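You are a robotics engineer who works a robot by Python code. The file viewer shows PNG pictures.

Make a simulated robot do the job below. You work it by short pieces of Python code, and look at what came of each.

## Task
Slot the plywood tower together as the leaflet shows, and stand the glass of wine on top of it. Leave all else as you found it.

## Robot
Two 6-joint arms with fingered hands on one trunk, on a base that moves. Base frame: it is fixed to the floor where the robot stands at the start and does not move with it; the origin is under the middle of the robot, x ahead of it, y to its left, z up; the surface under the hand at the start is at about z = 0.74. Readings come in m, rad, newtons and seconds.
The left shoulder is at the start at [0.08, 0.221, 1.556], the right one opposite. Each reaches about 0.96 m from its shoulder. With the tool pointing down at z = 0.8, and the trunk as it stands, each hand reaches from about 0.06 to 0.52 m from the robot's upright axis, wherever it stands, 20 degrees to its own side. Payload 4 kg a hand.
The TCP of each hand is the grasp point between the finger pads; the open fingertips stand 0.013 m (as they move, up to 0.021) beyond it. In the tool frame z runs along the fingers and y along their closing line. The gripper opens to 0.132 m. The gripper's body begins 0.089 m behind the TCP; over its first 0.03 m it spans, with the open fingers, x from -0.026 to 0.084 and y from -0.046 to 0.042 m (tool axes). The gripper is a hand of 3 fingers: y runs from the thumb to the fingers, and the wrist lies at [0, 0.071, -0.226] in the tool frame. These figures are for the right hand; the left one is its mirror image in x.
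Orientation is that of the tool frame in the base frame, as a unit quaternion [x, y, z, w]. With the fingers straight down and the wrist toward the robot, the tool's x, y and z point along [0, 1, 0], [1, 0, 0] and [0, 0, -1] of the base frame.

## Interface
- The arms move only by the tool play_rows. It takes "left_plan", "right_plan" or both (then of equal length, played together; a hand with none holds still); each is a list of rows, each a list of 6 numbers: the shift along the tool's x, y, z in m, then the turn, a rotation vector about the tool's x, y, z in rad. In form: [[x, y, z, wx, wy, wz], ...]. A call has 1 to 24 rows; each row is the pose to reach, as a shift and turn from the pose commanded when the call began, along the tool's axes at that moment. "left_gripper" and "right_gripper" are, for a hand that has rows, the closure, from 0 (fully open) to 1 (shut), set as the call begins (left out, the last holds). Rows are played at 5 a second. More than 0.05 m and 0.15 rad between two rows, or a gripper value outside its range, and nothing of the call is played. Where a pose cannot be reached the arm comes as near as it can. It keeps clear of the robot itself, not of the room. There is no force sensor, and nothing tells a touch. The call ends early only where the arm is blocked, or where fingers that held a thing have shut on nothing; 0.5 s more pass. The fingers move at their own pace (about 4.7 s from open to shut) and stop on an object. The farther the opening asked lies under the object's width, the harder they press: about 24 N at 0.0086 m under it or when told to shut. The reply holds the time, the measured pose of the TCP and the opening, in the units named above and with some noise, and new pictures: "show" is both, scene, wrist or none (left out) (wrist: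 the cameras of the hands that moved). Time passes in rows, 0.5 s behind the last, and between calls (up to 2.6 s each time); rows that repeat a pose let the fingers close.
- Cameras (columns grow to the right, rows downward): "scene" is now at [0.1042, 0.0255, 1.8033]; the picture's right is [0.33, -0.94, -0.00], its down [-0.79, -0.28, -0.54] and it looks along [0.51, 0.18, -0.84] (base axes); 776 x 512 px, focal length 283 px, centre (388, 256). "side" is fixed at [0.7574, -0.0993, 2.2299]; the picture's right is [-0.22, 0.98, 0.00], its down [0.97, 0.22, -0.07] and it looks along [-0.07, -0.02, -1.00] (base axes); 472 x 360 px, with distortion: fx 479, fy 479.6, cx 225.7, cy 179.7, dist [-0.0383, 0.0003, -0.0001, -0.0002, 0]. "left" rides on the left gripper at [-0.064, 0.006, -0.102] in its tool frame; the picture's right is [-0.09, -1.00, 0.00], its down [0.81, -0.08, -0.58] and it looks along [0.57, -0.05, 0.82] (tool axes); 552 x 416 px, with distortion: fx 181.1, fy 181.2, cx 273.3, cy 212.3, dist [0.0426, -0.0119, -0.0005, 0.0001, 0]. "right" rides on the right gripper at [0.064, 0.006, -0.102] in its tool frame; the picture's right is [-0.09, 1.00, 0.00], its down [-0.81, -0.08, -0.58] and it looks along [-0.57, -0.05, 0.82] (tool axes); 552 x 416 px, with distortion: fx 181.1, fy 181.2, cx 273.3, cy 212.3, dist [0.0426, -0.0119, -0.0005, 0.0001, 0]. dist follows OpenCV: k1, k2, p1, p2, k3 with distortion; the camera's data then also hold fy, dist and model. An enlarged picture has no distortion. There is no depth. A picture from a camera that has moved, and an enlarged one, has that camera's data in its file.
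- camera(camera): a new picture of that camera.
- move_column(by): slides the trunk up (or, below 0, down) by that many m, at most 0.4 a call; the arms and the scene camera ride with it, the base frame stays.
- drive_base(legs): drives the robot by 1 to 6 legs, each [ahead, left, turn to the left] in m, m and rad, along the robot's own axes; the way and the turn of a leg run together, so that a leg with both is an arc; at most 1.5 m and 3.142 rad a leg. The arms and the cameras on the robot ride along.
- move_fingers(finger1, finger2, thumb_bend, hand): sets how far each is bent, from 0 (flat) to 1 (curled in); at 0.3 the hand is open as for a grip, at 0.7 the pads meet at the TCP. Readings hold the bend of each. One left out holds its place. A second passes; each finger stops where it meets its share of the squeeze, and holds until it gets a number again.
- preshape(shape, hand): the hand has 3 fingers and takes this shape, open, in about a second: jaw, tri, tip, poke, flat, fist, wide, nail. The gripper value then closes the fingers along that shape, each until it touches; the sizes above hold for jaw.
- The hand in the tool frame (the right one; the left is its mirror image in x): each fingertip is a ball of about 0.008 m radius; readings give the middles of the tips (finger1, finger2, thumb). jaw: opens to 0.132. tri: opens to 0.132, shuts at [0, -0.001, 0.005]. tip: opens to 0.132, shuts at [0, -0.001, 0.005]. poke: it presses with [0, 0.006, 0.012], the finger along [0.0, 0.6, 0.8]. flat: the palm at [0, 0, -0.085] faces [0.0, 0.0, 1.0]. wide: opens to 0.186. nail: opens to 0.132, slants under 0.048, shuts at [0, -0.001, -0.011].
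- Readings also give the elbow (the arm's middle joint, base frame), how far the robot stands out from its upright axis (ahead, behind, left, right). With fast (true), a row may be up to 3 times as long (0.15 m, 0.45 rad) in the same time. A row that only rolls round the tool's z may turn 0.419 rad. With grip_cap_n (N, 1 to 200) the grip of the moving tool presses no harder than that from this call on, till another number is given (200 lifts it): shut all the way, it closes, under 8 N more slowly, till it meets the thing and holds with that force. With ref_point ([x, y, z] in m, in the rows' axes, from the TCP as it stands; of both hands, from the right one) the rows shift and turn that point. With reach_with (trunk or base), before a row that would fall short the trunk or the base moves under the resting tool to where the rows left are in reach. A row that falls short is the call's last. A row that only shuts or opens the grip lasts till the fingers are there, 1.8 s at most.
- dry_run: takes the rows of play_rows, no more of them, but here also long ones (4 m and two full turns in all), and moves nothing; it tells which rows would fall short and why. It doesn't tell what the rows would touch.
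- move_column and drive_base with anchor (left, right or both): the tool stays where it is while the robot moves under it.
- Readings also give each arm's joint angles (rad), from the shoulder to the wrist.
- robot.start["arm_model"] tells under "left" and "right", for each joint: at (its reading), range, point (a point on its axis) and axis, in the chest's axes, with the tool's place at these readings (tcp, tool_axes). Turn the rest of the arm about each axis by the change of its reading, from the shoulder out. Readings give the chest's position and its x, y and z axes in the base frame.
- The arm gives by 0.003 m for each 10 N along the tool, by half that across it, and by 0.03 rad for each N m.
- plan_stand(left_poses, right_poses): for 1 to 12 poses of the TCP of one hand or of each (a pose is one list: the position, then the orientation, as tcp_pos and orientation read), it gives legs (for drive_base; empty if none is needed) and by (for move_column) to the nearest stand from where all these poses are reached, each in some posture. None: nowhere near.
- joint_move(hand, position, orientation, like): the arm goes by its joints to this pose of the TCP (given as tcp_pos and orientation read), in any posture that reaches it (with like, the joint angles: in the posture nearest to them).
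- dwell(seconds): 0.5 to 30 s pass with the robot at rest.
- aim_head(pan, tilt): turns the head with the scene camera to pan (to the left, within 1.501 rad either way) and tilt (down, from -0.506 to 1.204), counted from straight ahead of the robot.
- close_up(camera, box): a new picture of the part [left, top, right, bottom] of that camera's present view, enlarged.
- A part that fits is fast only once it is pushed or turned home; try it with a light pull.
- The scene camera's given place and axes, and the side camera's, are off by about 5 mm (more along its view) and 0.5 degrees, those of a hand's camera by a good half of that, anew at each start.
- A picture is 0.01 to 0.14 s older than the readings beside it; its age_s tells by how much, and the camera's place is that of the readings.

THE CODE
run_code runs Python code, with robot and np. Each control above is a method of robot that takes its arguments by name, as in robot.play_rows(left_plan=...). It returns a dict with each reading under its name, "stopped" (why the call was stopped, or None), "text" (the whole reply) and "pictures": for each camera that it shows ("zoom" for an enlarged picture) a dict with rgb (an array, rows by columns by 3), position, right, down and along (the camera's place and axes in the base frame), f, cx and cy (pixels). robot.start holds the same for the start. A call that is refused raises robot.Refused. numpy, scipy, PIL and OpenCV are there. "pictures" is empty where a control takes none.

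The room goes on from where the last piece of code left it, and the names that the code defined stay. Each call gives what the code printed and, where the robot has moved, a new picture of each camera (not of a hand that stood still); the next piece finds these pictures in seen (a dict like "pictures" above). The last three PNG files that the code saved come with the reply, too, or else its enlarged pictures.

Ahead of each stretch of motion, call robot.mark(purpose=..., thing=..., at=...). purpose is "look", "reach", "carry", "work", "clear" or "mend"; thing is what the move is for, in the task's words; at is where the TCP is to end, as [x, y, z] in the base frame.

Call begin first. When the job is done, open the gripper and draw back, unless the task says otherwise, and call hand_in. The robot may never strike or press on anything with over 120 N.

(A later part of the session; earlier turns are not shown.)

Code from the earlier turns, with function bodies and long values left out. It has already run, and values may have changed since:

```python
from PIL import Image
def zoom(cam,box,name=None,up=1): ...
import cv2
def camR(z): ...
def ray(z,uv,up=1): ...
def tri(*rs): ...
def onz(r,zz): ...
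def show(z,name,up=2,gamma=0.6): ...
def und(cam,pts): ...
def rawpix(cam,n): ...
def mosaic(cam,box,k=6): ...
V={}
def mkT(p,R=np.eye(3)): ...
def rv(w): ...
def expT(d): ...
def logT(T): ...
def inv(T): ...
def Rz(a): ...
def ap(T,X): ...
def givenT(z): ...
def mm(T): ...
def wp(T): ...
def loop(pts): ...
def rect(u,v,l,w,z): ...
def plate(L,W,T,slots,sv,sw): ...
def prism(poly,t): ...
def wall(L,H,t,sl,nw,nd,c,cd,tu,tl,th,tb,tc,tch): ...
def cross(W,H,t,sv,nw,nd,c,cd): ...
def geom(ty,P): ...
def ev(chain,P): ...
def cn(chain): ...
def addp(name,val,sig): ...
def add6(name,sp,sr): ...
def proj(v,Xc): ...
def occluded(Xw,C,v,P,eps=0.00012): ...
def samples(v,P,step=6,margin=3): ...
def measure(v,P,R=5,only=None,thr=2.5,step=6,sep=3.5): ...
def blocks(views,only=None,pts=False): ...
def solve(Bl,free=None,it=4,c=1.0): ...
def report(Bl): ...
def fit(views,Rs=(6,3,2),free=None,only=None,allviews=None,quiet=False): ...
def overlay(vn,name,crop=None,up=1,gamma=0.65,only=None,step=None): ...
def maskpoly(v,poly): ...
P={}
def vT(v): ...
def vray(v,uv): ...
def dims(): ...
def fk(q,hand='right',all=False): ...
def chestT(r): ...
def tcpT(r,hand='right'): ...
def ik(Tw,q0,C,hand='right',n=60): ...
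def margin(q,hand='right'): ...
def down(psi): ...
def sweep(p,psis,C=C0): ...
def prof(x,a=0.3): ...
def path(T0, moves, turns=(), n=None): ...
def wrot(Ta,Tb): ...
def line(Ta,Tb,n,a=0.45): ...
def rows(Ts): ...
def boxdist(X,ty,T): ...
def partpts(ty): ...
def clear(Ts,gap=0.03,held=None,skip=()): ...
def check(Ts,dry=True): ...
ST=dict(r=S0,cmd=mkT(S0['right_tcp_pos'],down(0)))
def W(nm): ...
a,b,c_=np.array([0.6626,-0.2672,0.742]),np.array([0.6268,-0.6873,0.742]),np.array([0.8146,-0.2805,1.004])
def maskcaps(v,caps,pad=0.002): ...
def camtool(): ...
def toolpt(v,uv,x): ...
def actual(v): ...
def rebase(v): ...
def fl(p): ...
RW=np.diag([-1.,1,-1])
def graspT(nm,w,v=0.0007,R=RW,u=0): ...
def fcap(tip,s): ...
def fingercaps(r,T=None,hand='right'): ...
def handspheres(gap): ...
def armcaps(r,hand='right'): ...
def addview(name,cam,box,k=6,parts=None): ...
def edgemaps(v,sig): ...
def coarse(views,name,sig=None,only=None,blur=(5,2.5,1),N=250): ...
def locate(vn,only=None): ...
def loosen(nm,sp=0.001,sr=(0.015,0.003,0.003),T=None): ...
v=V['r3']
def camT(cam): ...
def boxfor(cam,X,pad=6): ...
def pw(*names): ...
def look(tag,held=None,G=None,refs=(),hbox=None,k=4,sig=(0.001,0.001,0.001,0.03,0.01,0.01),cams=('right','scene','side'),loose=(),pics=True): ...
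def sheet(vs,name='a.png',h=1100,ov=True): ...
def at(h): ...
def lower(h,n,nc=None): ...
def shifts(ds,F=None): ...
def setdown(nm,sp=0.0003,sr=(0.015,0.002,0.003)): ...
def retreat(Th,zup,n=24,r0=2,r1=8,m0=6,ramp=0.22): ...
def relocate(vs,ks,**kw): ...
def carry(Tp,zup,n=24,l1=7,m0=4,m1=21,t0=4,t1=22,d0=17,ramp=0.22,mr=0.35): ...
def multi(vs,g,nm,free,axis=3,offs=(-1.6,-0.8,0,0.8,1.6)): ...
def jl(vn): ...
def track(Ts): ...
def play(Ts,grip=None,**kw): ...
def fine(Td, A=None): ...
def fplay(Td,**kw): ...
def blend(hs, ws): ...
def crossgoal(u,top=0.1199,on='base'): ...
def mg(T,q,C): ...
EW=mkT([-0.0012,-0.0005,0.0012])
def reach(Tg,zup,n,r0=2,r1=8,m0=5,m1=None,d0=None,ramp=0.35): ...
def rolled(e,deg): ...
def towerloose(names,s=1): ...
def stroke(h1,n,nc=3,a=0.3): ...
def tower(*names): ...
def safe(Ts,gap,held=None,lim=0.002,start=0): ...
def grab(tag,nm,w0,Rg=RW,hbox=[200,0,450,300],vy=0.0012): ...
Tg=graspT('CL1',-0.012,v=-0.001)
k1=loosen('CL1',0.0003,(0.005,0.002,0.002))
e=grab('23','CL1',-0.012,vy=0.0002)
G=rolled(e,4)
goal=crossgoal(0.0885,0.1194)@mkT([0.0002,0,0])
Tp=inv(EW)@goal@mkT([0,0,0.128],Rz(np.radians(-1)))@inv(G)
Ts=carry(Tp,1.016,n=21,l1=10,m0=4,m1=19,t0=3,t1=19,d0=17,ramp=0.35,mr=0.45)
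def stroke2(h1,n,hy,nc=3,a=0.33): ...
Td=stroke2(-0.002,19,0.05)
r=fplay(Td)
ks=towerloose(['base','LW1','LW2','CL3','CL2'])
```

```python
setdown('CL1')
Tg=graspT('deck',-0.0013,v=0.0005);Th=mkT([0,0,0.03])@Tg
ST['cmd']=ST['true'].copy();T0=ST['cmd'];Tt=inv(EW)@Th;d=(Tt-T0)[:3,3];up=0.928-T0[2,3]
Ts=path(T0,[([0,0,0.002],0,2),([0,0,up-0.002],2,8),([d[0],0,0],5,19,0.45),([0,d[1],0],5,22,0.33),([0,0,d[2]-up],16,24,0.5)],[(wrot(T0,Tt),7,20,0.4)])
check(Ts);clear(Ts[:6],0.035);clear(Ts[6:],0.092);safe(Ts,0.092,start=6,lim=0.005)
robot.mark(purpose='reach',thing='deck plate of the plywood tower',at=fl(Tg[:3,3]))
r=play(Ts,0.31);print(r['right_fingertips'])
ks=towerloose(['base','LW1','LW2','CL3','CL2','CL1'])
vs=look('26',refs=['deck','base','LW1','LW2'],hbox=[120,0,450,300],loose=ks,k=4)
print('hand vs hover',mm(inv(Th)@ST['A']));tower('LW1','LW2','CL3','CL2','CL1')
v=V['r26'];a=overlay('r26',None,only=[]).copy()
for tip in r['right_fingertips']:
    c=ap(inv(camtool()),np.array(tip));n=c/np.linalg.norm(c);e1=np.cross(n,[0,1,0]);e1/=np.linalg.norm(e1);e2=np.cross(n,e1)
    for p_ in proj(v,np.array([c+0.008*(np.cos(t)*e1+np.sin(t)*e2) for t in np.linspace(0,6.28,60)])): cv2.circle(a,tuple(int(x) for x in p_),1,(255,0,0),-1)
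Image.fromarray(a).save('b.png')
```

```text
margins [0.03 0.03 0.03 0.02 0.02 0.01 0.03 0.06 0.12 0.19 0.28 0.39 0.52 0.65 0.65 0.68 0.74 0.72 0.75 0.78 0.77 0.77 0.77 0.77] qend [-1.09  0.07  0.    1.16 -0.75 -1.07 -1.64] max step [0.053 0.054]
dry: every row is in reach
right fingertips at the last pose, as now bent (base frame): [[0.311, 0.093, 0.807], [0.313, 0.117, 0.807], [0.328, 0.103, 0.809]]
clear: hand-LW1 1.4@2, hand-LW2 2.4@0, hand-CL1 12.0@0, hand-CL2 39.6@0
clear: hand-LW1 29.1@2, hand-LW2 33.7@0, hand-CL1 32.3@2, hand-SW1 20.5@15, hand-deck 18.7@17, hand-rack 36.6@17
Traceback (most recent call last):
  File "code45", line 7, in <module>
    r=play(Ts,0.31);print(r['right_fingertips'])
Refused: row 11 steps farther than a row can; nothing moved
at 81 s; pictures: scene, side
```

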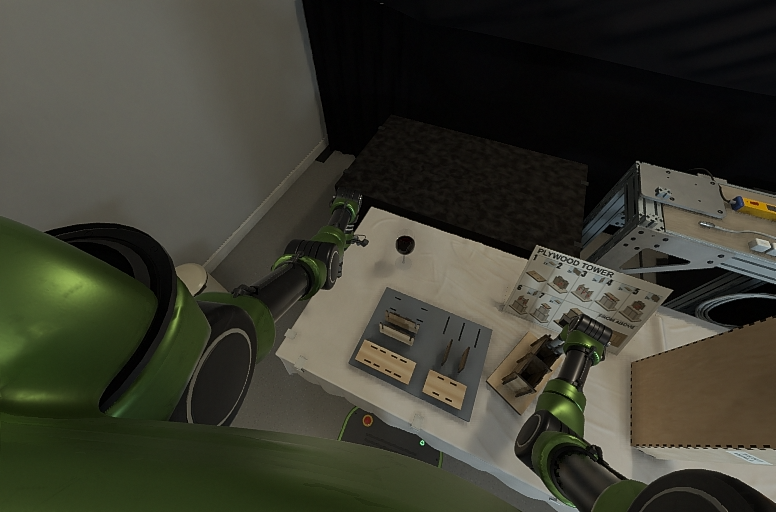

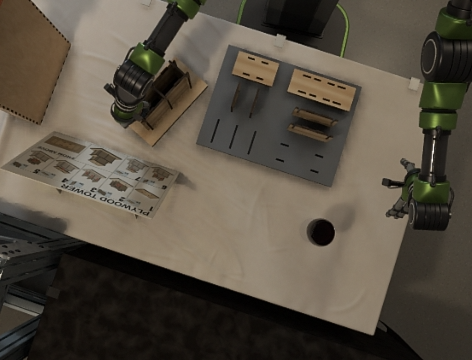

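```python
Ts=path(T0,[([0,0,0.002],0,2),([0,0,up-0.002],2,8),([d[0],0,0],5,20,0.35),([0,d[1],0],5,23,0.3),([0,0,d[2]-up],16,24,0.5)],[(wrot(T0,Tt),6,20,0.4)])
check(Ts,False);clear(Ts[6:],0.092);safe(Ts,0.092,start=6,lim=0.005)
r=play(Ts,0.31);print(r['right_fingertips'])
ks=towerloose(['base','LW1','LW2','CL3','CL2','CL1'])
vs=look('26',refs=['deck','base','LW1','LW2'],hbox=[120,0,450,300],loose=ks,k=4)
print('hand vs hover',mm(inv(Th)@ST['A']));tower('LW1','LW2','CL3','CL2','CL1')
v=V['r26'];a=overlay('r26',None,only=[]).copy()
for tip in r['right_fingertips']:
    c=ap(inv(camtool()),np.array(tip));n=c/np.linalg.norm(c);e1=np.cross(n,[0,1,0]);e1/=np.linalg.norm(e1);e2=np.cross(n,e1)
    for p_ in proj(v,np.array([c+0.008*(np.cos(t)*e1+np.sin(t)*e2) for t in np.linspace(0,6.28,60)])): cv2.circle(a,tuple(int(x) for x in p_),1,(255,0,0),-1)
Image.fromarray(a).save('b.png')
```

```text
margins [0.03 0.03 0.03 0.02 0.02 0.01 0.02 0.05 0.09 0.14 0.21 0.29 0.4  0.53 0.66 0.66 0.7  0.77 0.77 0.81 0.78 0.77 0.77 0.77] qend [-1.09  0.07  0.    1.16 -0.75 -1.07 -1.64] max step [0.047 0.05 ]
clear: hand-LW1 28.8@2, hand-LW2 33.6@0, hand-CL1 32.5@2, hand-SW1 19.9@14, hand-deck 18.7@17, hand-rack 36.6@17
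t 86.4 stopped: None | tcp [0.319  0.1039 0.812 ] gap 0.091 trunk [-0.809, 0.031] s [-2.6  0.7 -1.  -0.5  2.5  3. ]
[[0.0122, 0.0525, 0.0047], [-0.0124, 0.0529, 0.0052], [0.0001, -0.0549, 0.0046]]
r26 deck 765/765 0.15; rack 218/218 0.09; SW1 121/123 0.22
sc26 base 186/317 0.04; deck 65/65 0.07; roof 190/244 0.08; rack 160/162 0.05; LW1 139/213 0.08; LW2 141/208 0.06; SW1 93/136 0.07; SW2 25/39 0.08; CL1 67/117 0.12; CL2 70/115 0.14; CL3 116/129 0.10; CS1 61/72 0.09; CS2 68/74 0.08
sd26 base 386/396 0.16; deck 234/281 0.15; roof 247/248 0.05; rack 280/286 0.10; LW1 199/258 0.09; LW2 161/255 0.11; SW1 138/187 0.11; SW2 146/184 0.17; CL1 55/84 0.12; CL2 71/87 0.09; CL3 73/88 0.06; CS1 38/74 0.08; CS2 65/74 0.13
actual vs cmd mm[-0.14 1.56 -2.30] deg[-0.19 -0.13 -0.01]
hand vs hover mm[-0.74 0.41 -1.10] deg[-0.19 -0.13 -0.01]
  LW1 [0.0004 0.0262 0.0001] yaw -0.01 p 0.02 r 0.03
  LW2 [0.0005 -0.0258 0.0001] yaw -0.01 p 0.01 r 0.02
  CL3 [-0.0873 0.0003 0.1194] yaw 89.94 p -0.03 r -0.03
  CL2 [0.0007 0.0002 0.1195] yaw 90.04 p 0.01 r 0.02
  CL1 [0.0886 0.0003 0.1195] yaw 90.02 p 0.19 r -0.01
at 86 s; pictures: scene, right, side, a.png, b.png
```

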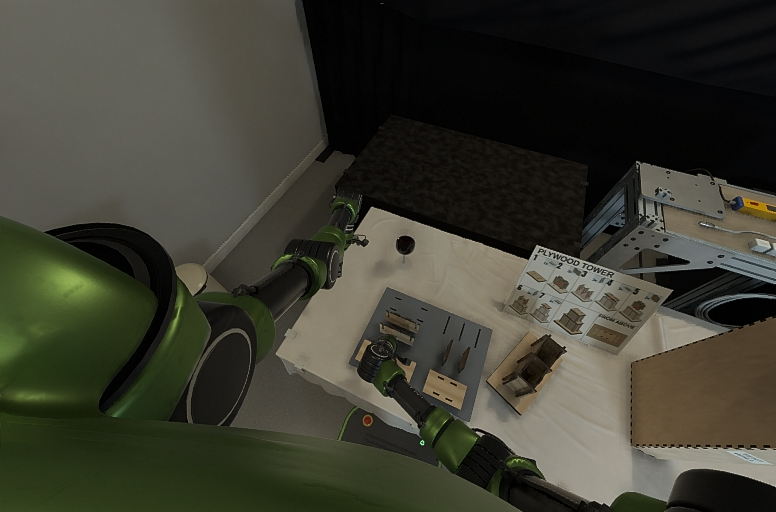

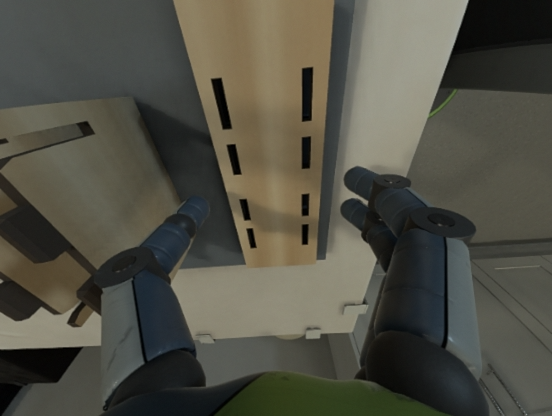

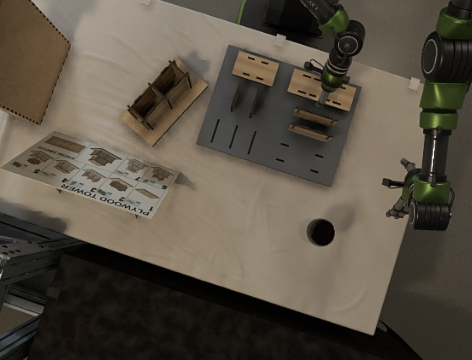

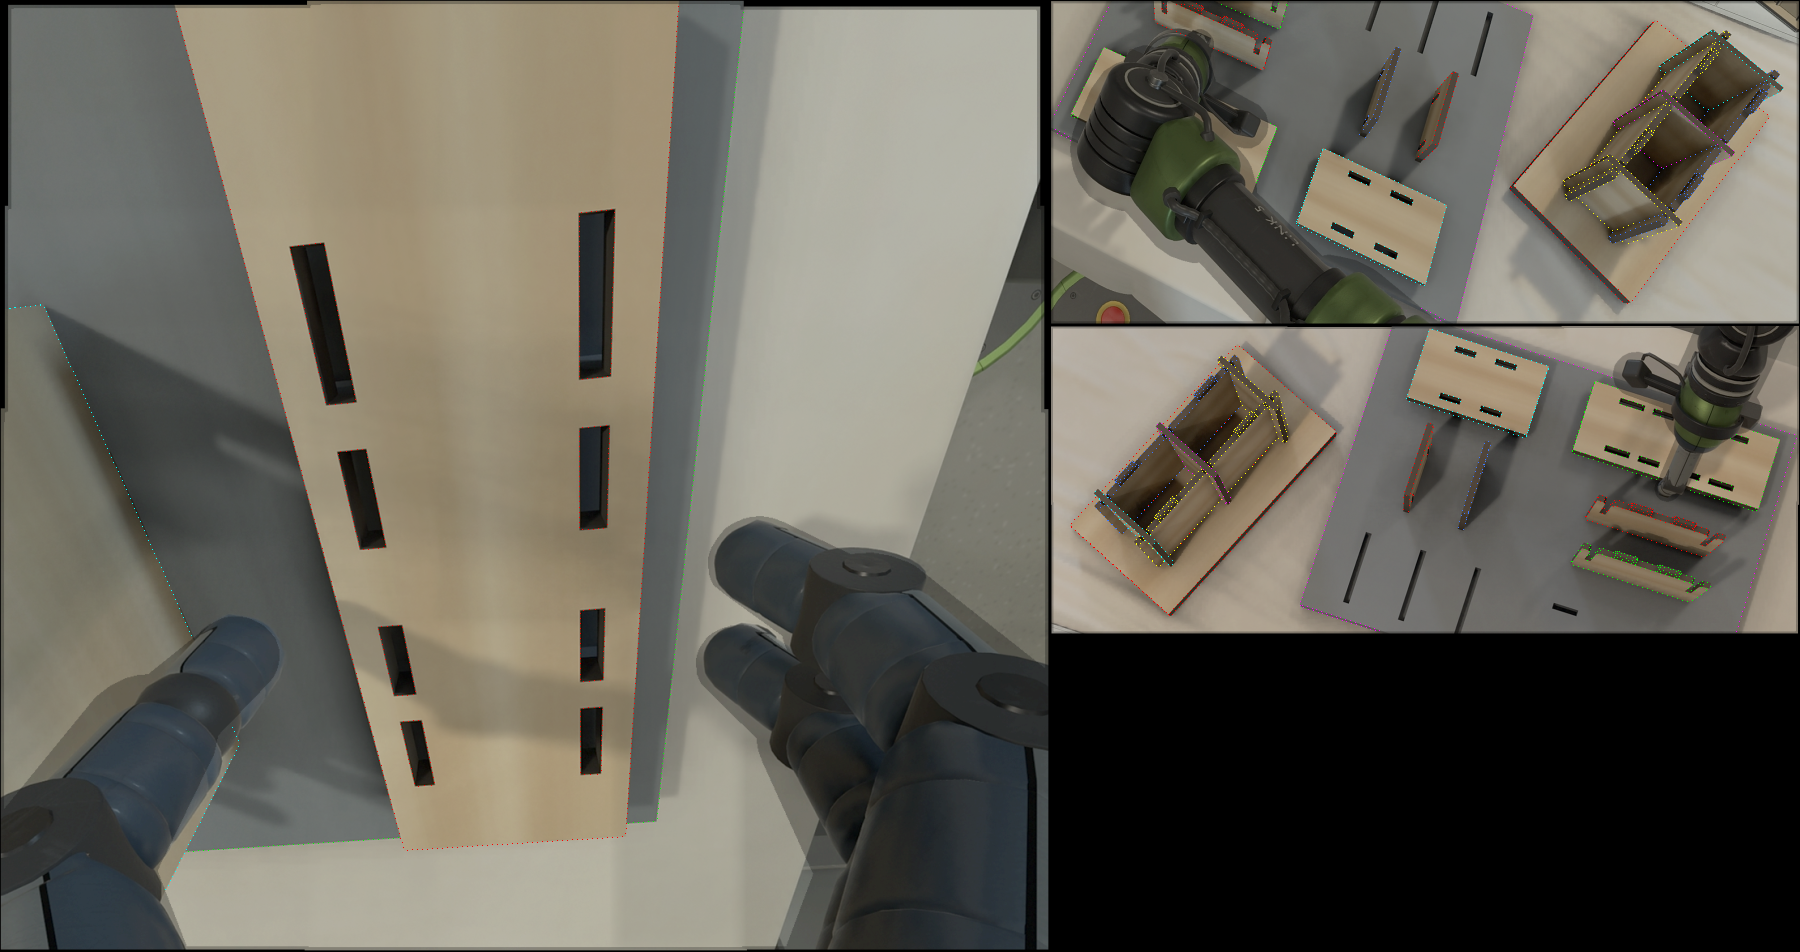

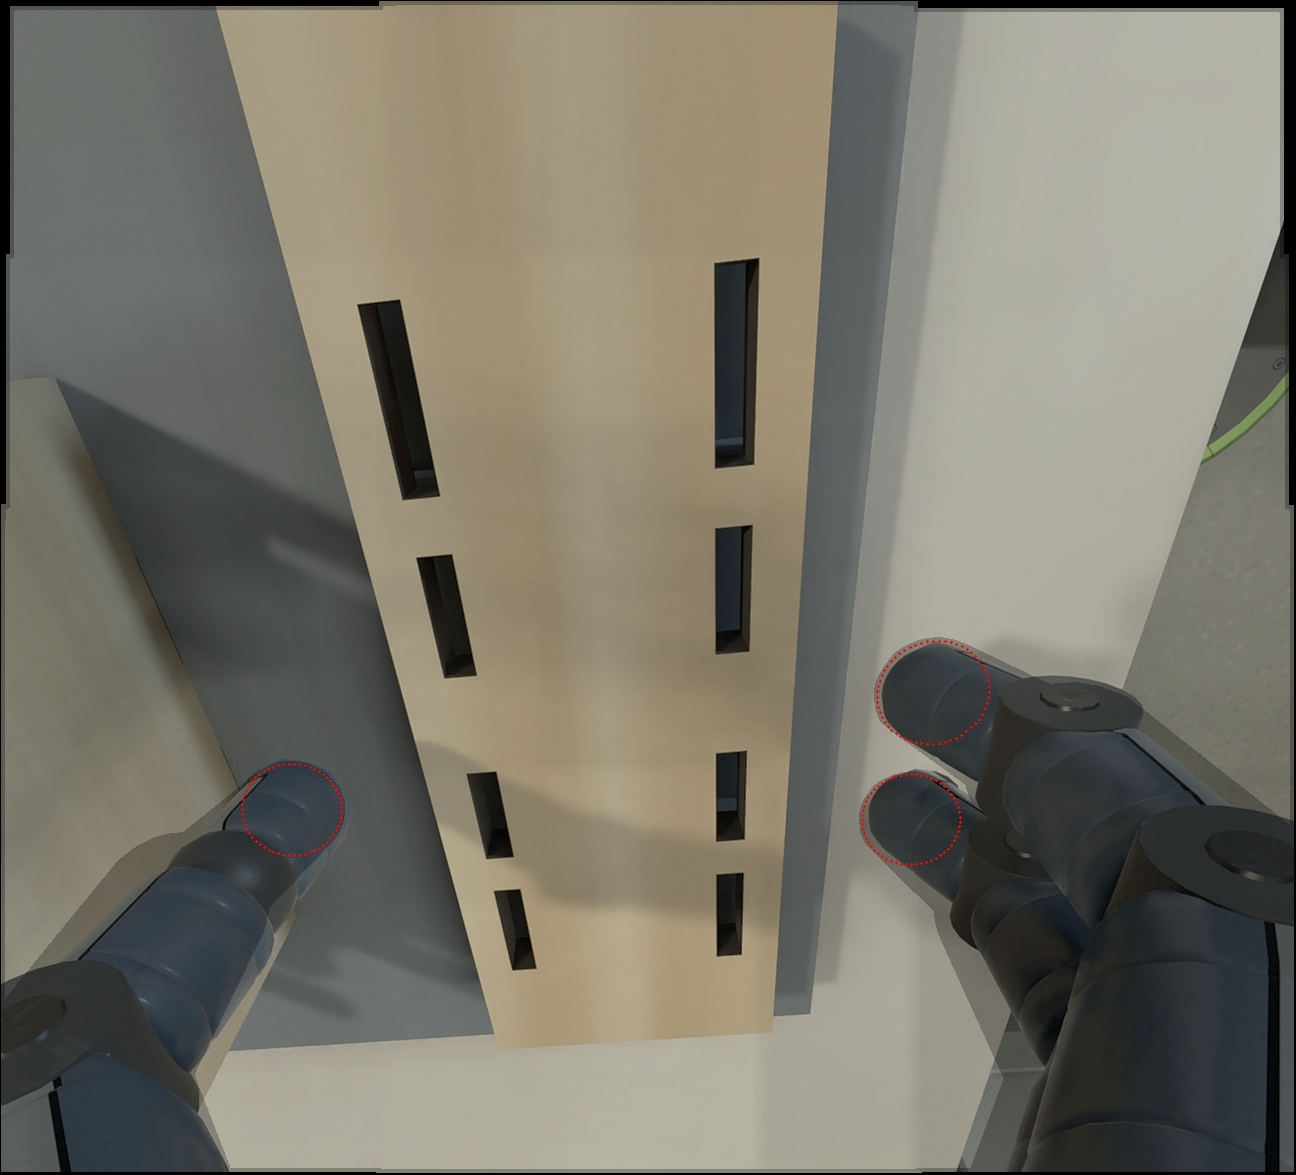

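```python
Tg=graspT('deck',-0.001,v=0.0006)
r=fplay(line(ST['A'],Tg,4))
vs=look('27',hbox=[120,0,450,300],cams=('right',),k=3,refs=['deck'])
e=logT(inv(Tg)@ST['A']);print('hand vs grasp',mm(expT(e)))
assert np.abs(e[:3]).max()<0.002
r=play([ST['cmd']],1.0);print(r['right_fingertips'])
ST['cmd']=ST['A'].copy()
vs=look('28','deck',inv(ST['A'])@W('deck'),hbox=[120,0,450,300],sig=(0.001,0.001,0.001,0.01,0.01,0.01))
print('in hand',mm(ST['G']@mkT([0,0,0],RW)))
```

```text
t 87.7 stopped: None | tcp [0.3196 0.1034 0.781 ] gap 0.091 trunk [-0.809, 0.031] s [-2.6  0.7 -1.  -0.5  2.5  3. ]
r27 deck 654/654 0.15; rack 153/153 0.06; SW1 50/54 0.12
actual vs cmd mm[-0.13 0.94 0.41] deg[-0.02 0.28 -0.07]
hand vs grasp mm[-0.13 0.94 0.41] deg[-0.02 0.28 -0.07]
t 89.9 stopped: None | tcp [0.3199 0.1029 0.7811] gap 0.0692 trunk [-0.809, 0.031] s [-2.6  0.7 -1.  -0.5  2.5  3. ]
[[0.0119, 0.0448, 0.0048], [-0.0125, 0.0438, 0.0046], [-0.0002, -0.043, 0.0039]]
r28 deck 843/843 0.30; rack 189/190 0.08; SW1 59/59 0.24
sc28 deck 76/81 0.07; roof 100/156 0.12; rack 60/66 0.12; SW1 103/160 0.07; SW2 54/74 0.09; CS1 42/49 0.09
sd28 deck 195/245 0.08; rack 66/68 0.17; SW1 90/136 0.10
actual vs cmd mm[0.54 -0.43 -0.22] deg[-0.04 0.03 0.01]
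grip change mm[-0.44 2.66 -0.20] deg[0.59 0.00 0.02] sd [0.01 0.01 0.02] [0.04 0.01 0.01]
deck [0.3184 0.1044 0.7831] yaw 84.97 p 0.01 r -0.54
in hand mm[-0.30 1.13 -1.63] deg[0.61 -0.28 0.08]
at 90 s; pictures: scene, right, side, a.png
```

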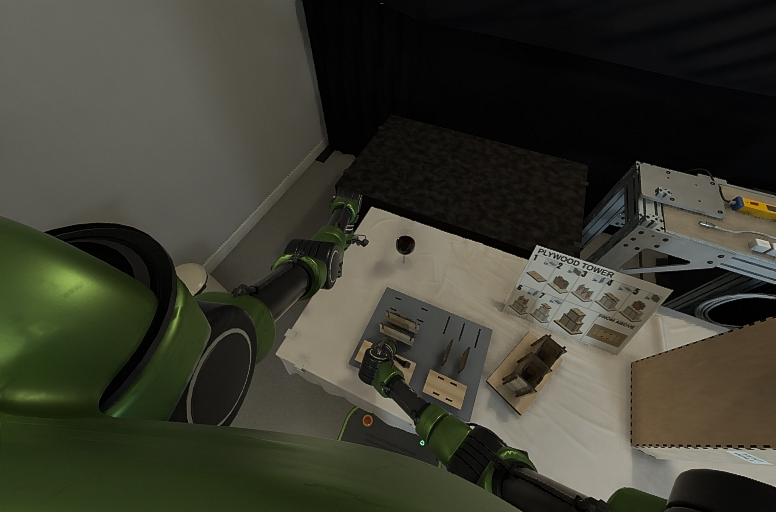

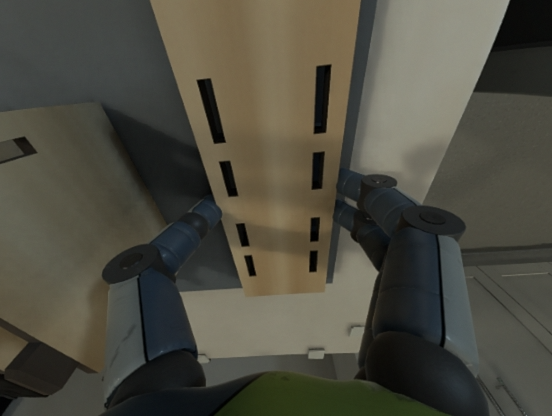

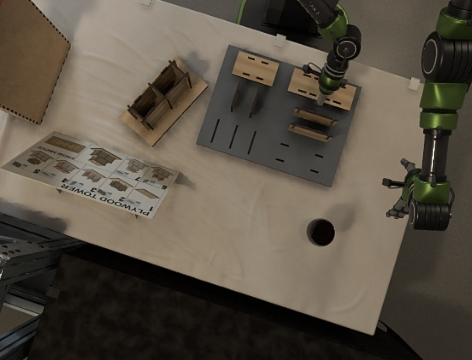

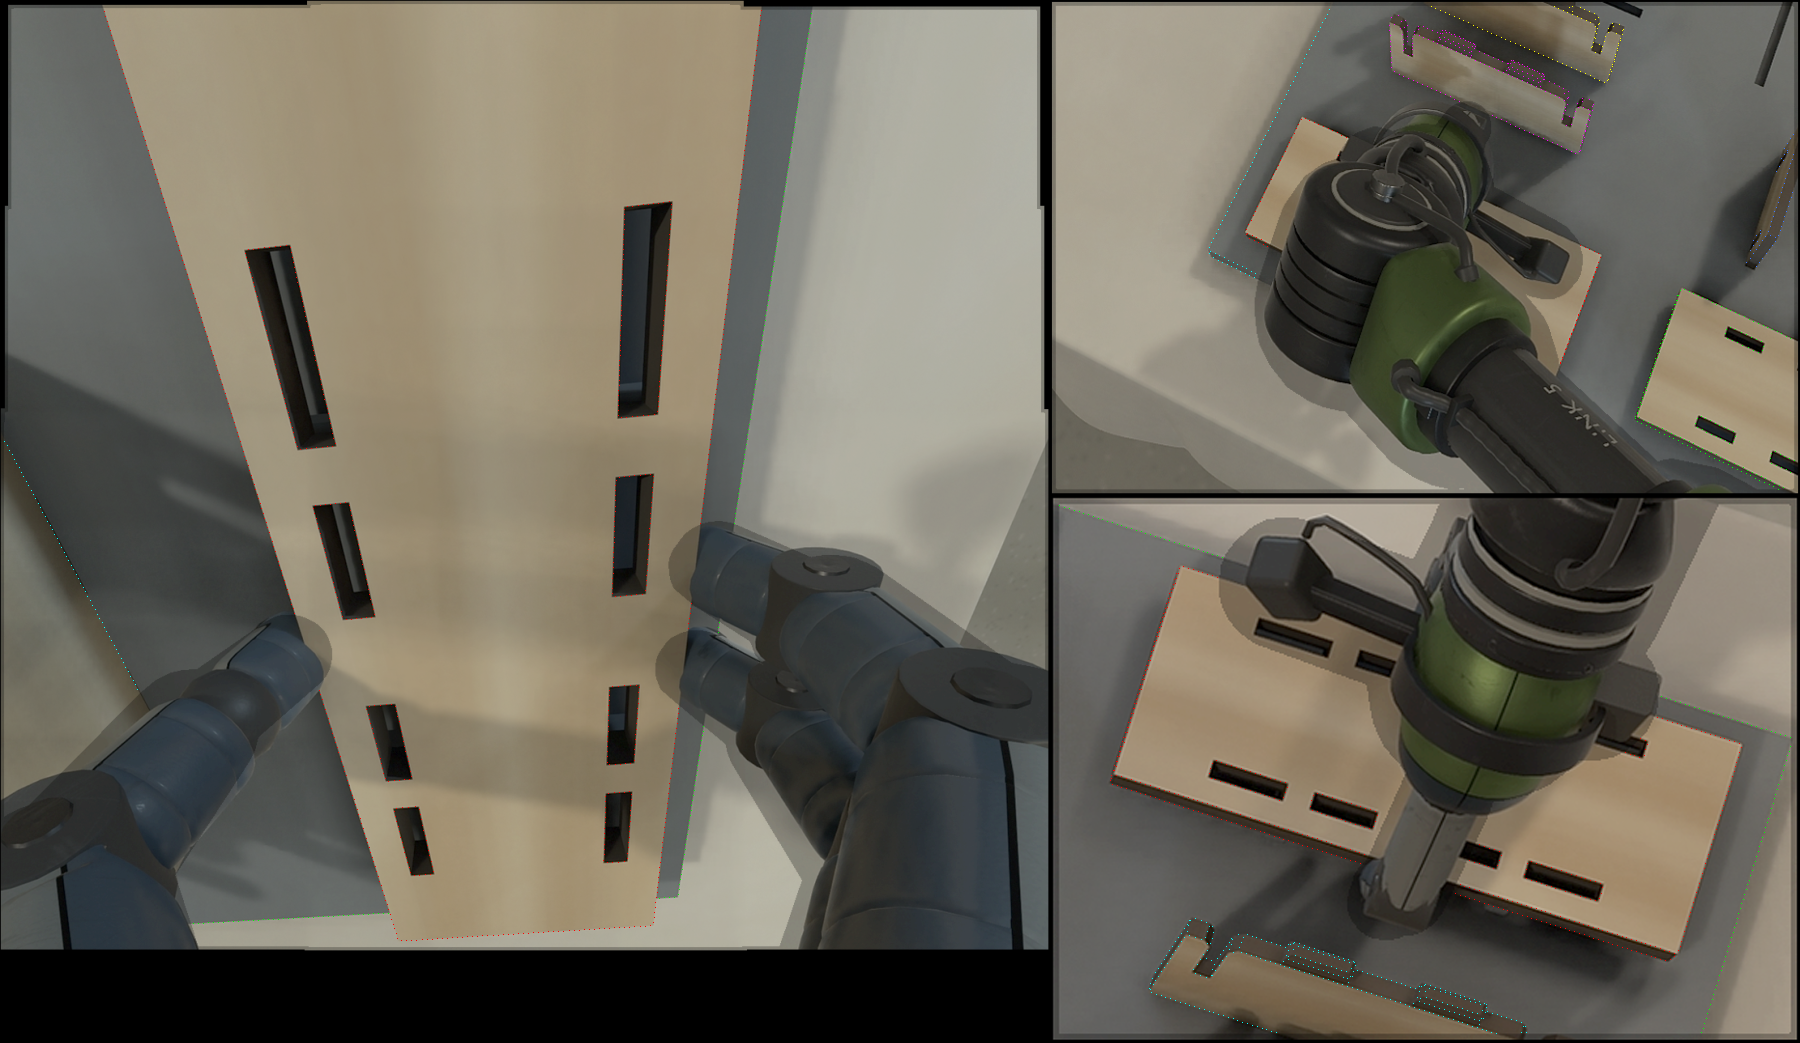

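```python
G=ST['G'].copy();goal=W('base')@mkT([0.00045,0.0002,0.1319])
ST['cmd']=ST['true'].copy();Tp=inv(EW)@goal@mkT([0,0,0.0114+0.008])@inv(G)
Ts=carry(Tp,0.926,n=24,l1=8,m0=5,m1=22,t0=4,t1=22,d0=20,ramp=0.22,mr=0.35);check(Ts);clear(Ts[1:],0.069,('deck',G));safe(Ts,0.069,('deck',G),0.005,2)
robot.mark(purpose='carry',thing='deck plate, onto the tabs of the long walls',at=fl((goal@inv(G))[:3,3]))
r=play(Ts)
vs=look('29','deck',G,refs=['base','LW1','LW2'],hbox=[120,0,450,300],sig=(0.001,0.001,0.001,0.015,0.015,0.015))
TAB=np.array([[u,v_,-0.012] for u in(-0.056,0.056) for v_ in(-0.026,0.026)])
print('vs goal',mm(inv(goal)@W('deck')));print((ap(inv(goal)@W('deck'),TAB)-TAB)*1e3)
```

```text
margins [0.77 0.77 0.77 0.77 0.75 0.66 0.58 0.5  0.45 0.41 0.39 0.37 0.37 0.37 0.36 0.36 0.35 0.33 0.29 0.26 0.25 0.26 0.28 0.29] qend [ 0.21  0.13  0.    1.39 -0.66 -1.72 -1.31] max step [0.045 0.142]
dry: every row is in reach
right fingertips at the last pose, as now bent (base frame): [[0.47, -0.324, 0.906], [0.491, -0.336, 0.906], [0.439, -0.406, 0.907]]
clear: hand-rack 19.2@0, hand-SW1 22.8@0, deck-rack 21.2@0, hand-LW1 19.0@22, hand-CL3 39.9@14, deck-LW1 13.3@22, deck-CL3 18.7@22, deck-CL2 18.6@22, hand-LW2 19.7@22, hand-CL2 16.2@22, deck-LW2 11.5@22, deck-CL1 18.5@22
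t 95.8 stopped: None | tcp [ 0.4599 -0.3668  0.9102] gap 0.0692 trunk [-0.809, 0.031] s [ 2.6  0.7 -1.   0.5  2.5  3. ]
r29 deck 821/844 0.24; rack 231/239 0.19
sc29 base 94/225 0.03; deck 26/102 1.20; roof 3/3 0.08; rack 110/110 0.05; LW1 51/63 0.08; LW2 9/12 0.05; CL2 7/35 0.39; CL3 42/56 0.09; CS2 27/29 0.05
sd29 base 290/291 0.13; deck 91/171 0.57; rack 92/92 0.27; LW1 43/67 0.10; LW2 5/23 0.20; CL1 10/27 0.16; CL2 6/9 0.17; CL3 23/26 0.04
actual vs cmd mm[2.15 -2.74 -2.02] deg[-0.47 0.18 -0.04]
grip change mm[0.00 0.01 0.00] deg[0.04 0.01 0.01] sd [0.01 0.01 0.02] [0.04 0.02 0.01]
deck [0.4584 -0.3684 0.9116] yaw -28.96 p 0.16 r 0.41
vs goal mm[-1.33 -1.75 20.21] deg[0.43 0.18 0.04]
[[-1.3467 -1.698  20.1928]
 [-1.3795 -1.6994 20.5801]
 [-1.3473 -1.6246 19.835 ]
 [-1.3801 -1.6261 20.2223]]
at 96 s; pictures: scene, right, side, a.png
```

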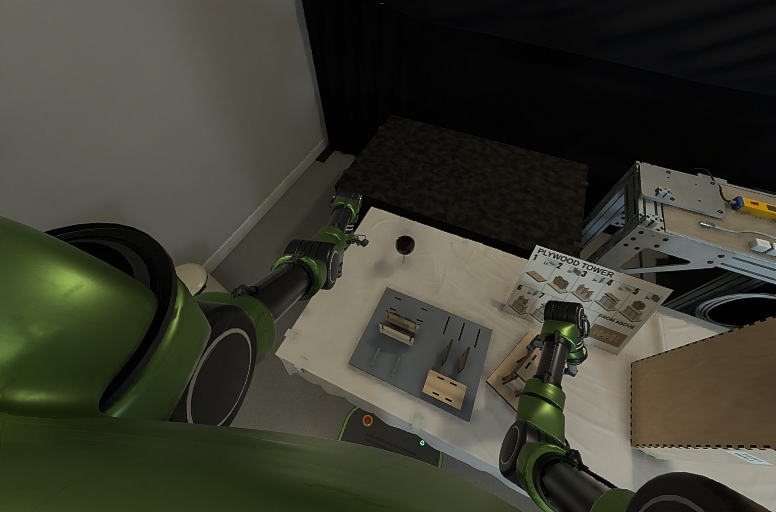

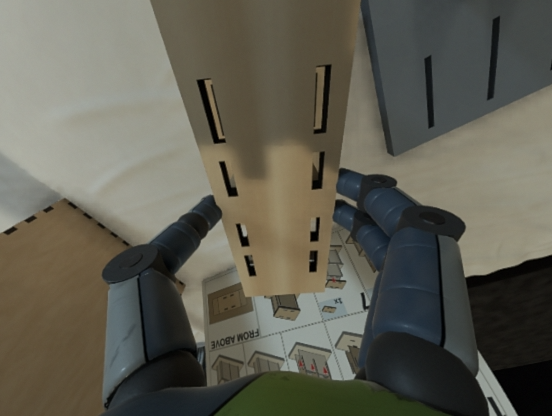

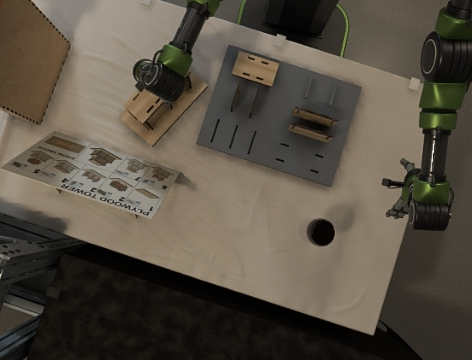

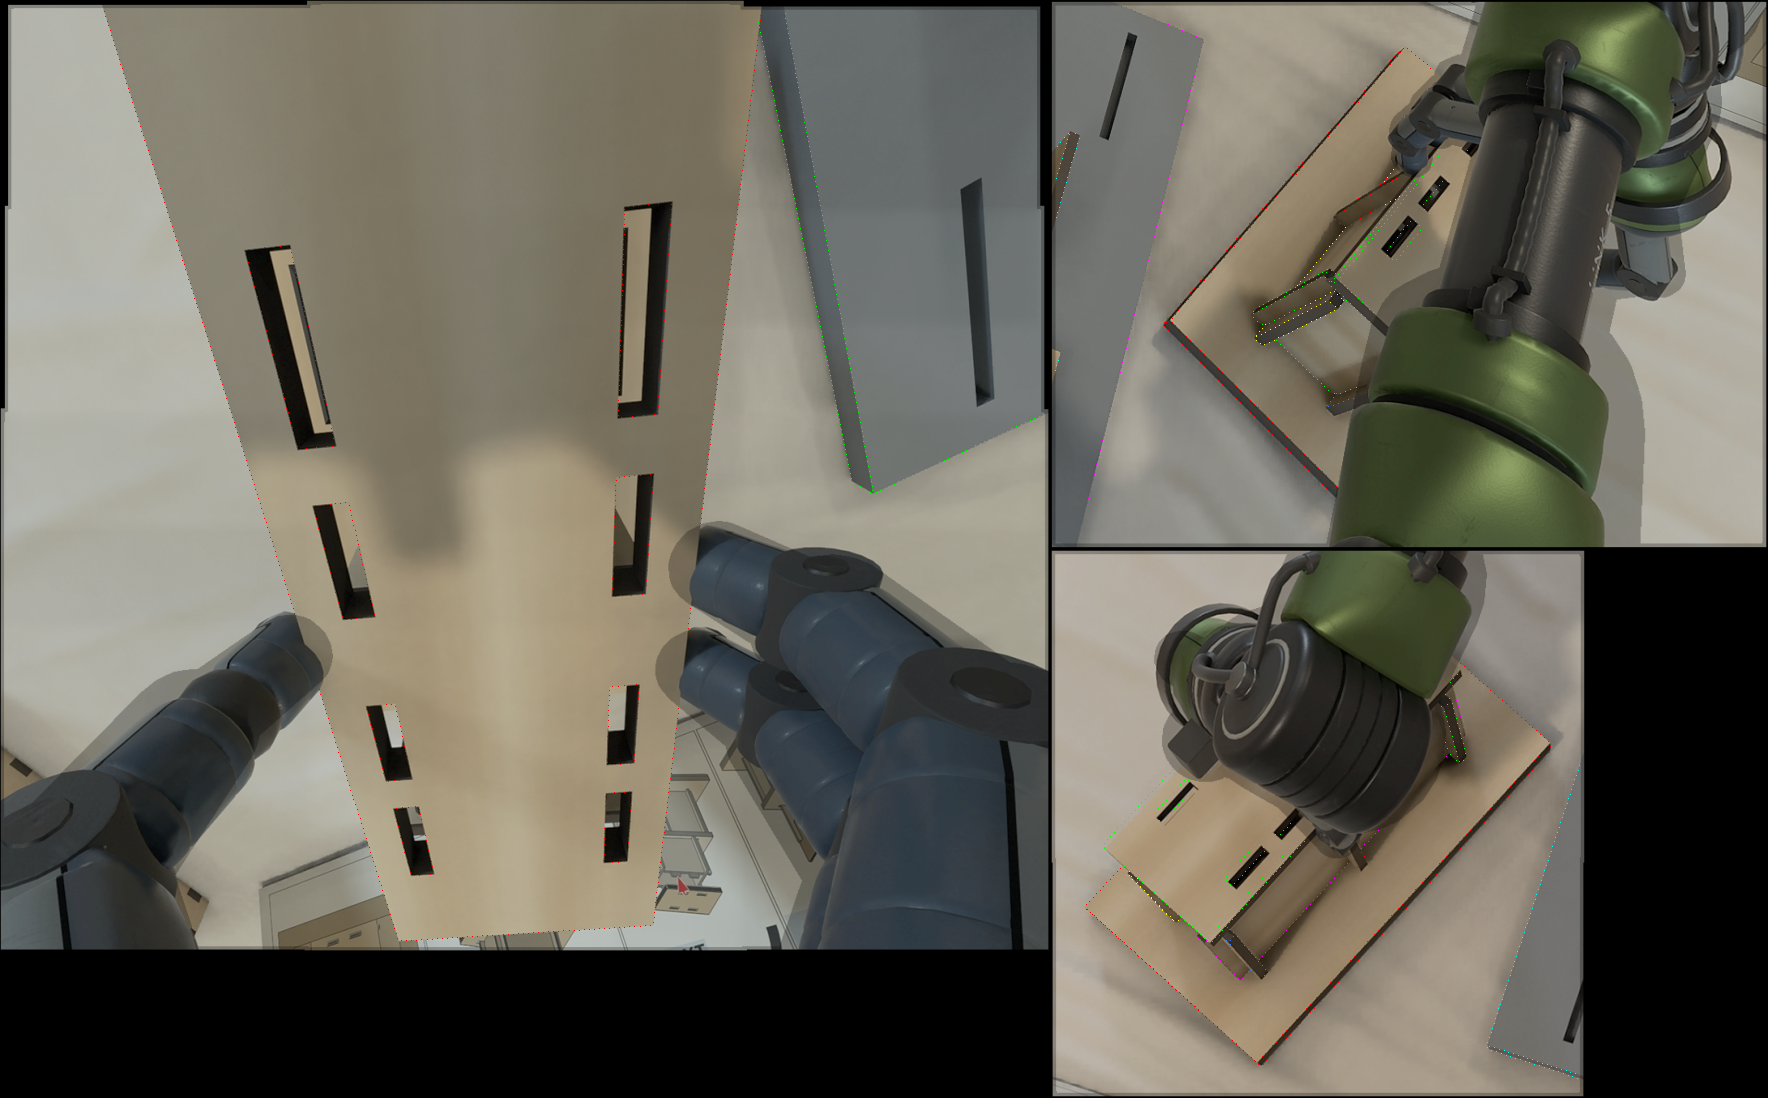

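```python
def refit(vs,tag,nm,loose=()):
    n='n_r'+tag;coarse(vs[1:],n,[0.0012,0.0012,0.0012,0.002,0.002,0.002],only=[nm],blur=(3,1.5,0.8))
    fit(vs[1:],(4,2.5),free=[n],only=[nm],quiet=True)
    fit(vs,(5,3,2,2),free=[n,'g'+tag,'n_sc'+tag]+list(loose));ST['A']=actual(V[vs[0]]);ST['G']=inv(ST['A'])@W(nm);sheet(vs)
vs=look('30','deck',G,refs=['base','LW1','LW2'],hbox=[120,0,552,300],sig=(0.0003,0.0003,0.0003,0.003,0.003,0.003),pics=False)
print('vs goal',mm(inv(goal)@W('deck')))
refit(vs,'30','deck')
print('vs goal',mm(inv(goal)@W('deck')));print((ap(inv(goal)@W('deck'),TAB)-TAB)*1e3)
```

```text
r30 deck 816/844 0.26; rack 314/318 0.19; CS2 7/7 0.10
sc30 base 94/225 0.03; deck 90/95 0.12; roof 5/5 0.05; rack 111/111 0.05; LW1 53/62 0.09; LW2 8/12 0.05; CL2 7/35 0.20; CL3 38/54 0.10; CS2 29/31 0.05
sd30 base 290/291 0.13; deck 119/178 0.14; rack 92/92 0.27; LW1 43/65 0.10; LW2 4/23 0.16; CL1 10/25 0.16; CL2 6/9 0.18; CL3 23/26 0.05
actual vs cmd mm[2.02 -0.10 -2.05] deg[0.11 -0.08 -0.11]
grip change mm[0.00 0.01 0.01] deg[0.06 0.02 0.00] sd [0.01 0.01 0.02] [0.04 0.02 0.01]
deck [0.4598 -0.3661 0.9117] yaw -28.89 p -0.08 r -0.19
vs goal mm[-1.21 0.91 20.25] deg[-0.17 -0.06 0.11]
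r30 deck 817/844 0.26; rack 314/318 0.19; CS2 7/7 0.10
sc30 base 94/225 0.03; deck 90/95 0.12; roof 5/5 0.05; rack 111/111 0.05; LW1 53/62 0.09; LW2 8/12 0.05; CL2 7/35 0.20; CL3 38/54 0.10; CS2 29/31 0.05
sd30 base 290/291 0.13; deck 119/178 0.14; rack 92/92 0.27; LW1 43/65 0.10; LW2 4/23 0.16; CL1 10/25 0.16; CL2 6/9 0.18; CL3 23/26 0.05
vs goal mm[-1.21 0.91 20.25] deg[-0.17 -0.06 0.11]
[[-1.1491  0.7712 20.2781]
 [-1.2456  0.7709 20.1217]
 [-1.1493  0.9795 20.3879]
 [-1.2459  0.9791 20.2315]]
at 96 s; pictures: a.png
```

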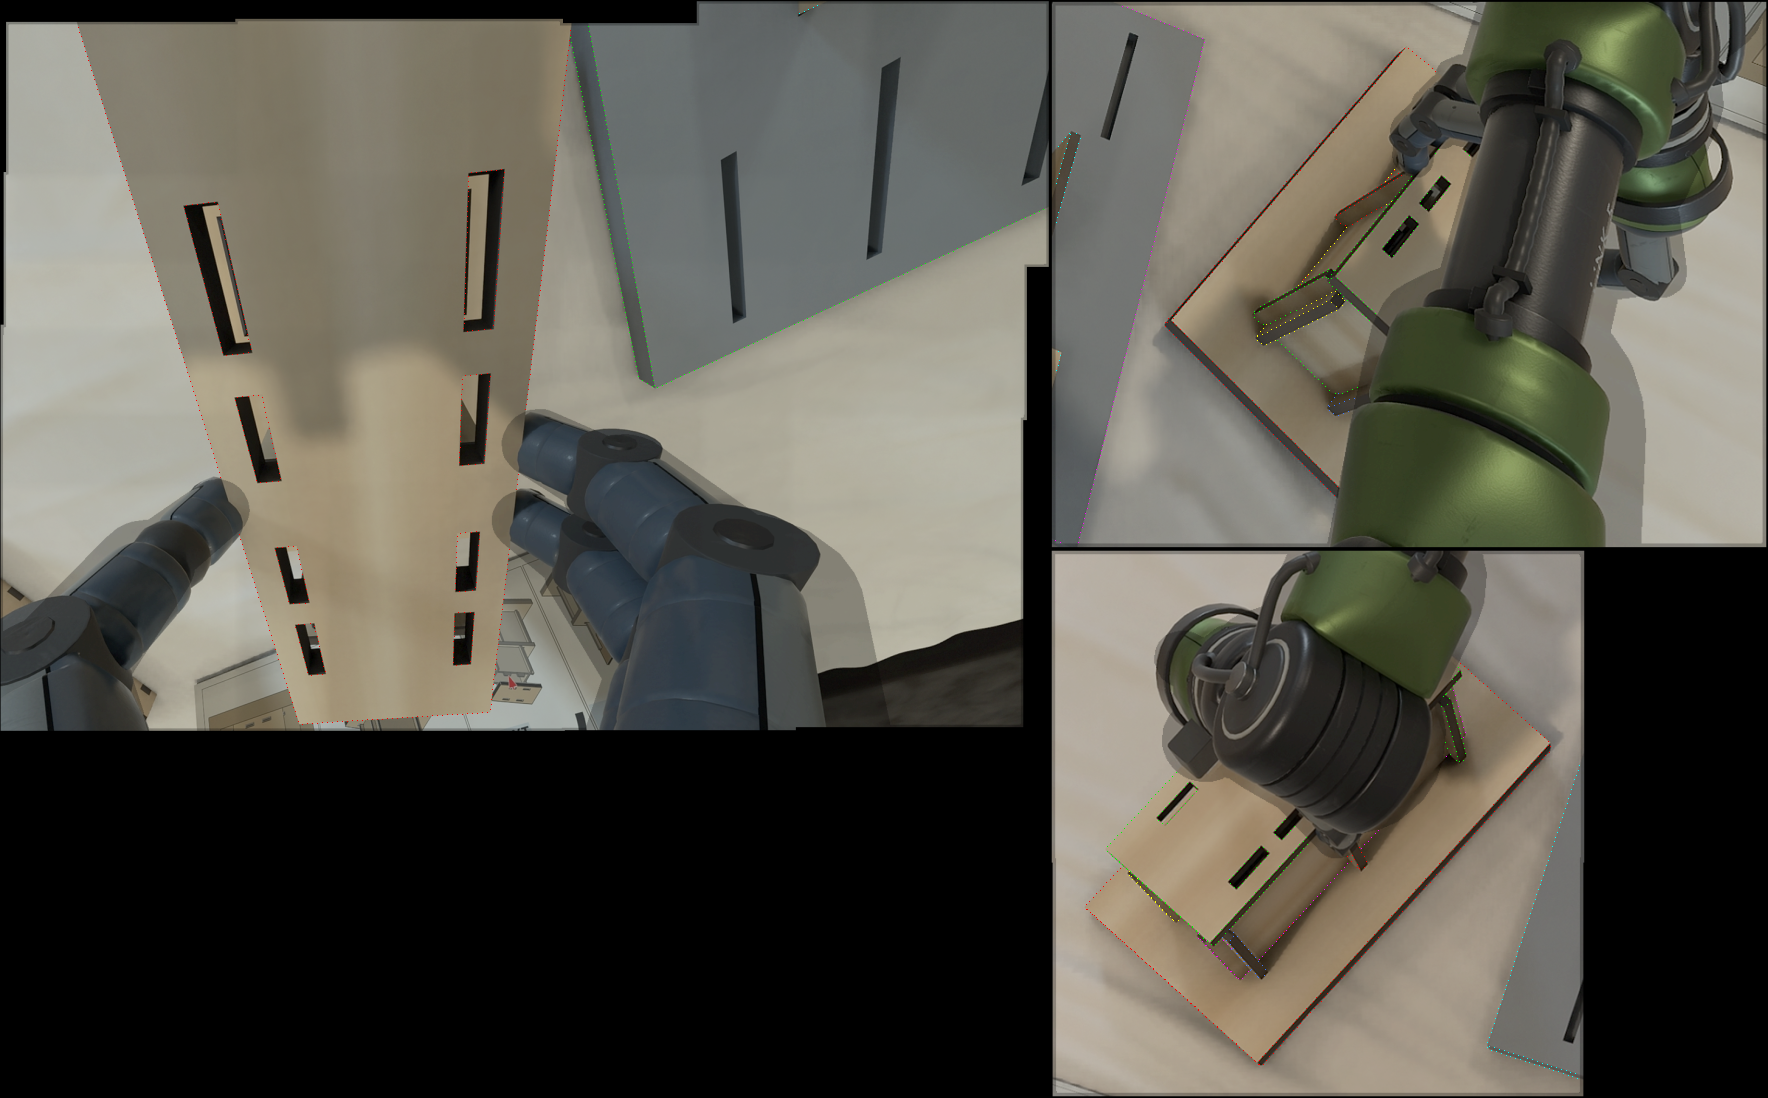

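```python
r=fplay(stroke(0.0122,4,a=0.45))
vs=look('31','deck',ST['G'],refs=['base','LW1','LW2'],hbox=[120,0,552,300],sig=(0.0003,0.0003,0.0003,0.003,0.003,0.003),pics=False,k=3)
refit(vs,'31','deck')
print('vs goal',mm(inv(goal)@W('deck')));print((ap(inv(goal)@W('deck'),TAB)-TAB)*1e3)
```

```text
t 97.0 stopped: None | tcp [ 0.4609 -0.3693  0.9032] gap 0.0692 trunk [-0.809, 0.031] s [ 2.6  0.7 -1.   0.5  2.5  3. ]
r31 deck 613/617 0.17; rack 240/241 0.12
sc31 base 95/226 0.04; deck 92/95 0.12; roof 6/6 0.09; rack 108/108 0.05; LW1 52/62 0.13; LW2 9/12 0.03; CL2 7/33 0.17; CL3 44/56 0.09; CS2 31/33 0.08
sd31 base 289/290 0.12; deck 157/178 0.14; rack 92/92 0.27; LW1 43/62 0.10; CL1 9/25 0.19; CL2 7/10 0.12; CL3 26/29 0.06
actual vs cmd mm[-1.15 -0.64 0.27] deg[0.12 -0.06 -0.12]
grip change mm[-0.01 0.00 0.03] deg[-0.01 0.00 -0.00] sd [0.01 0.01 0.02] [0.05 0.02 0.01]
deck [0.4611 -0.3686 0.9033] yaw -28.87 p -0.07 r -0.12
r31 deck 613/617 0.17; rack 240/241 0.12
sc31 base 95/226 0.04; deck 92/95 0.12; roof 6/6 0.09; rack 108/108 0.05; LW1 52/62 0.13; LW2 9/12 0.03; CL2 7/33 0.17; CL3 44/56 0.09; CS2 31/33 0.08
sd31 base 289/290 0.12; deck 155/177 0.15; rack 92/92 0.27; LW1 43/62 0.10; CL1 9/25 0.19; CL2 7/10 0.12; CL3 26/29 0.06
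vs goal mm[1.17 -0.64 11.88] deg[-0.10 -0.05 0.12]
[[ 1.2371 -0.7801 11.8703]
 [ 1.1245 -0.7803 11.7758]
 [ 1.2368 -0.5374 11.9752]
 [ 1.1242 -0.5376 11.8807]]
at 97 s; pictures: scene, right, side, a.png
```

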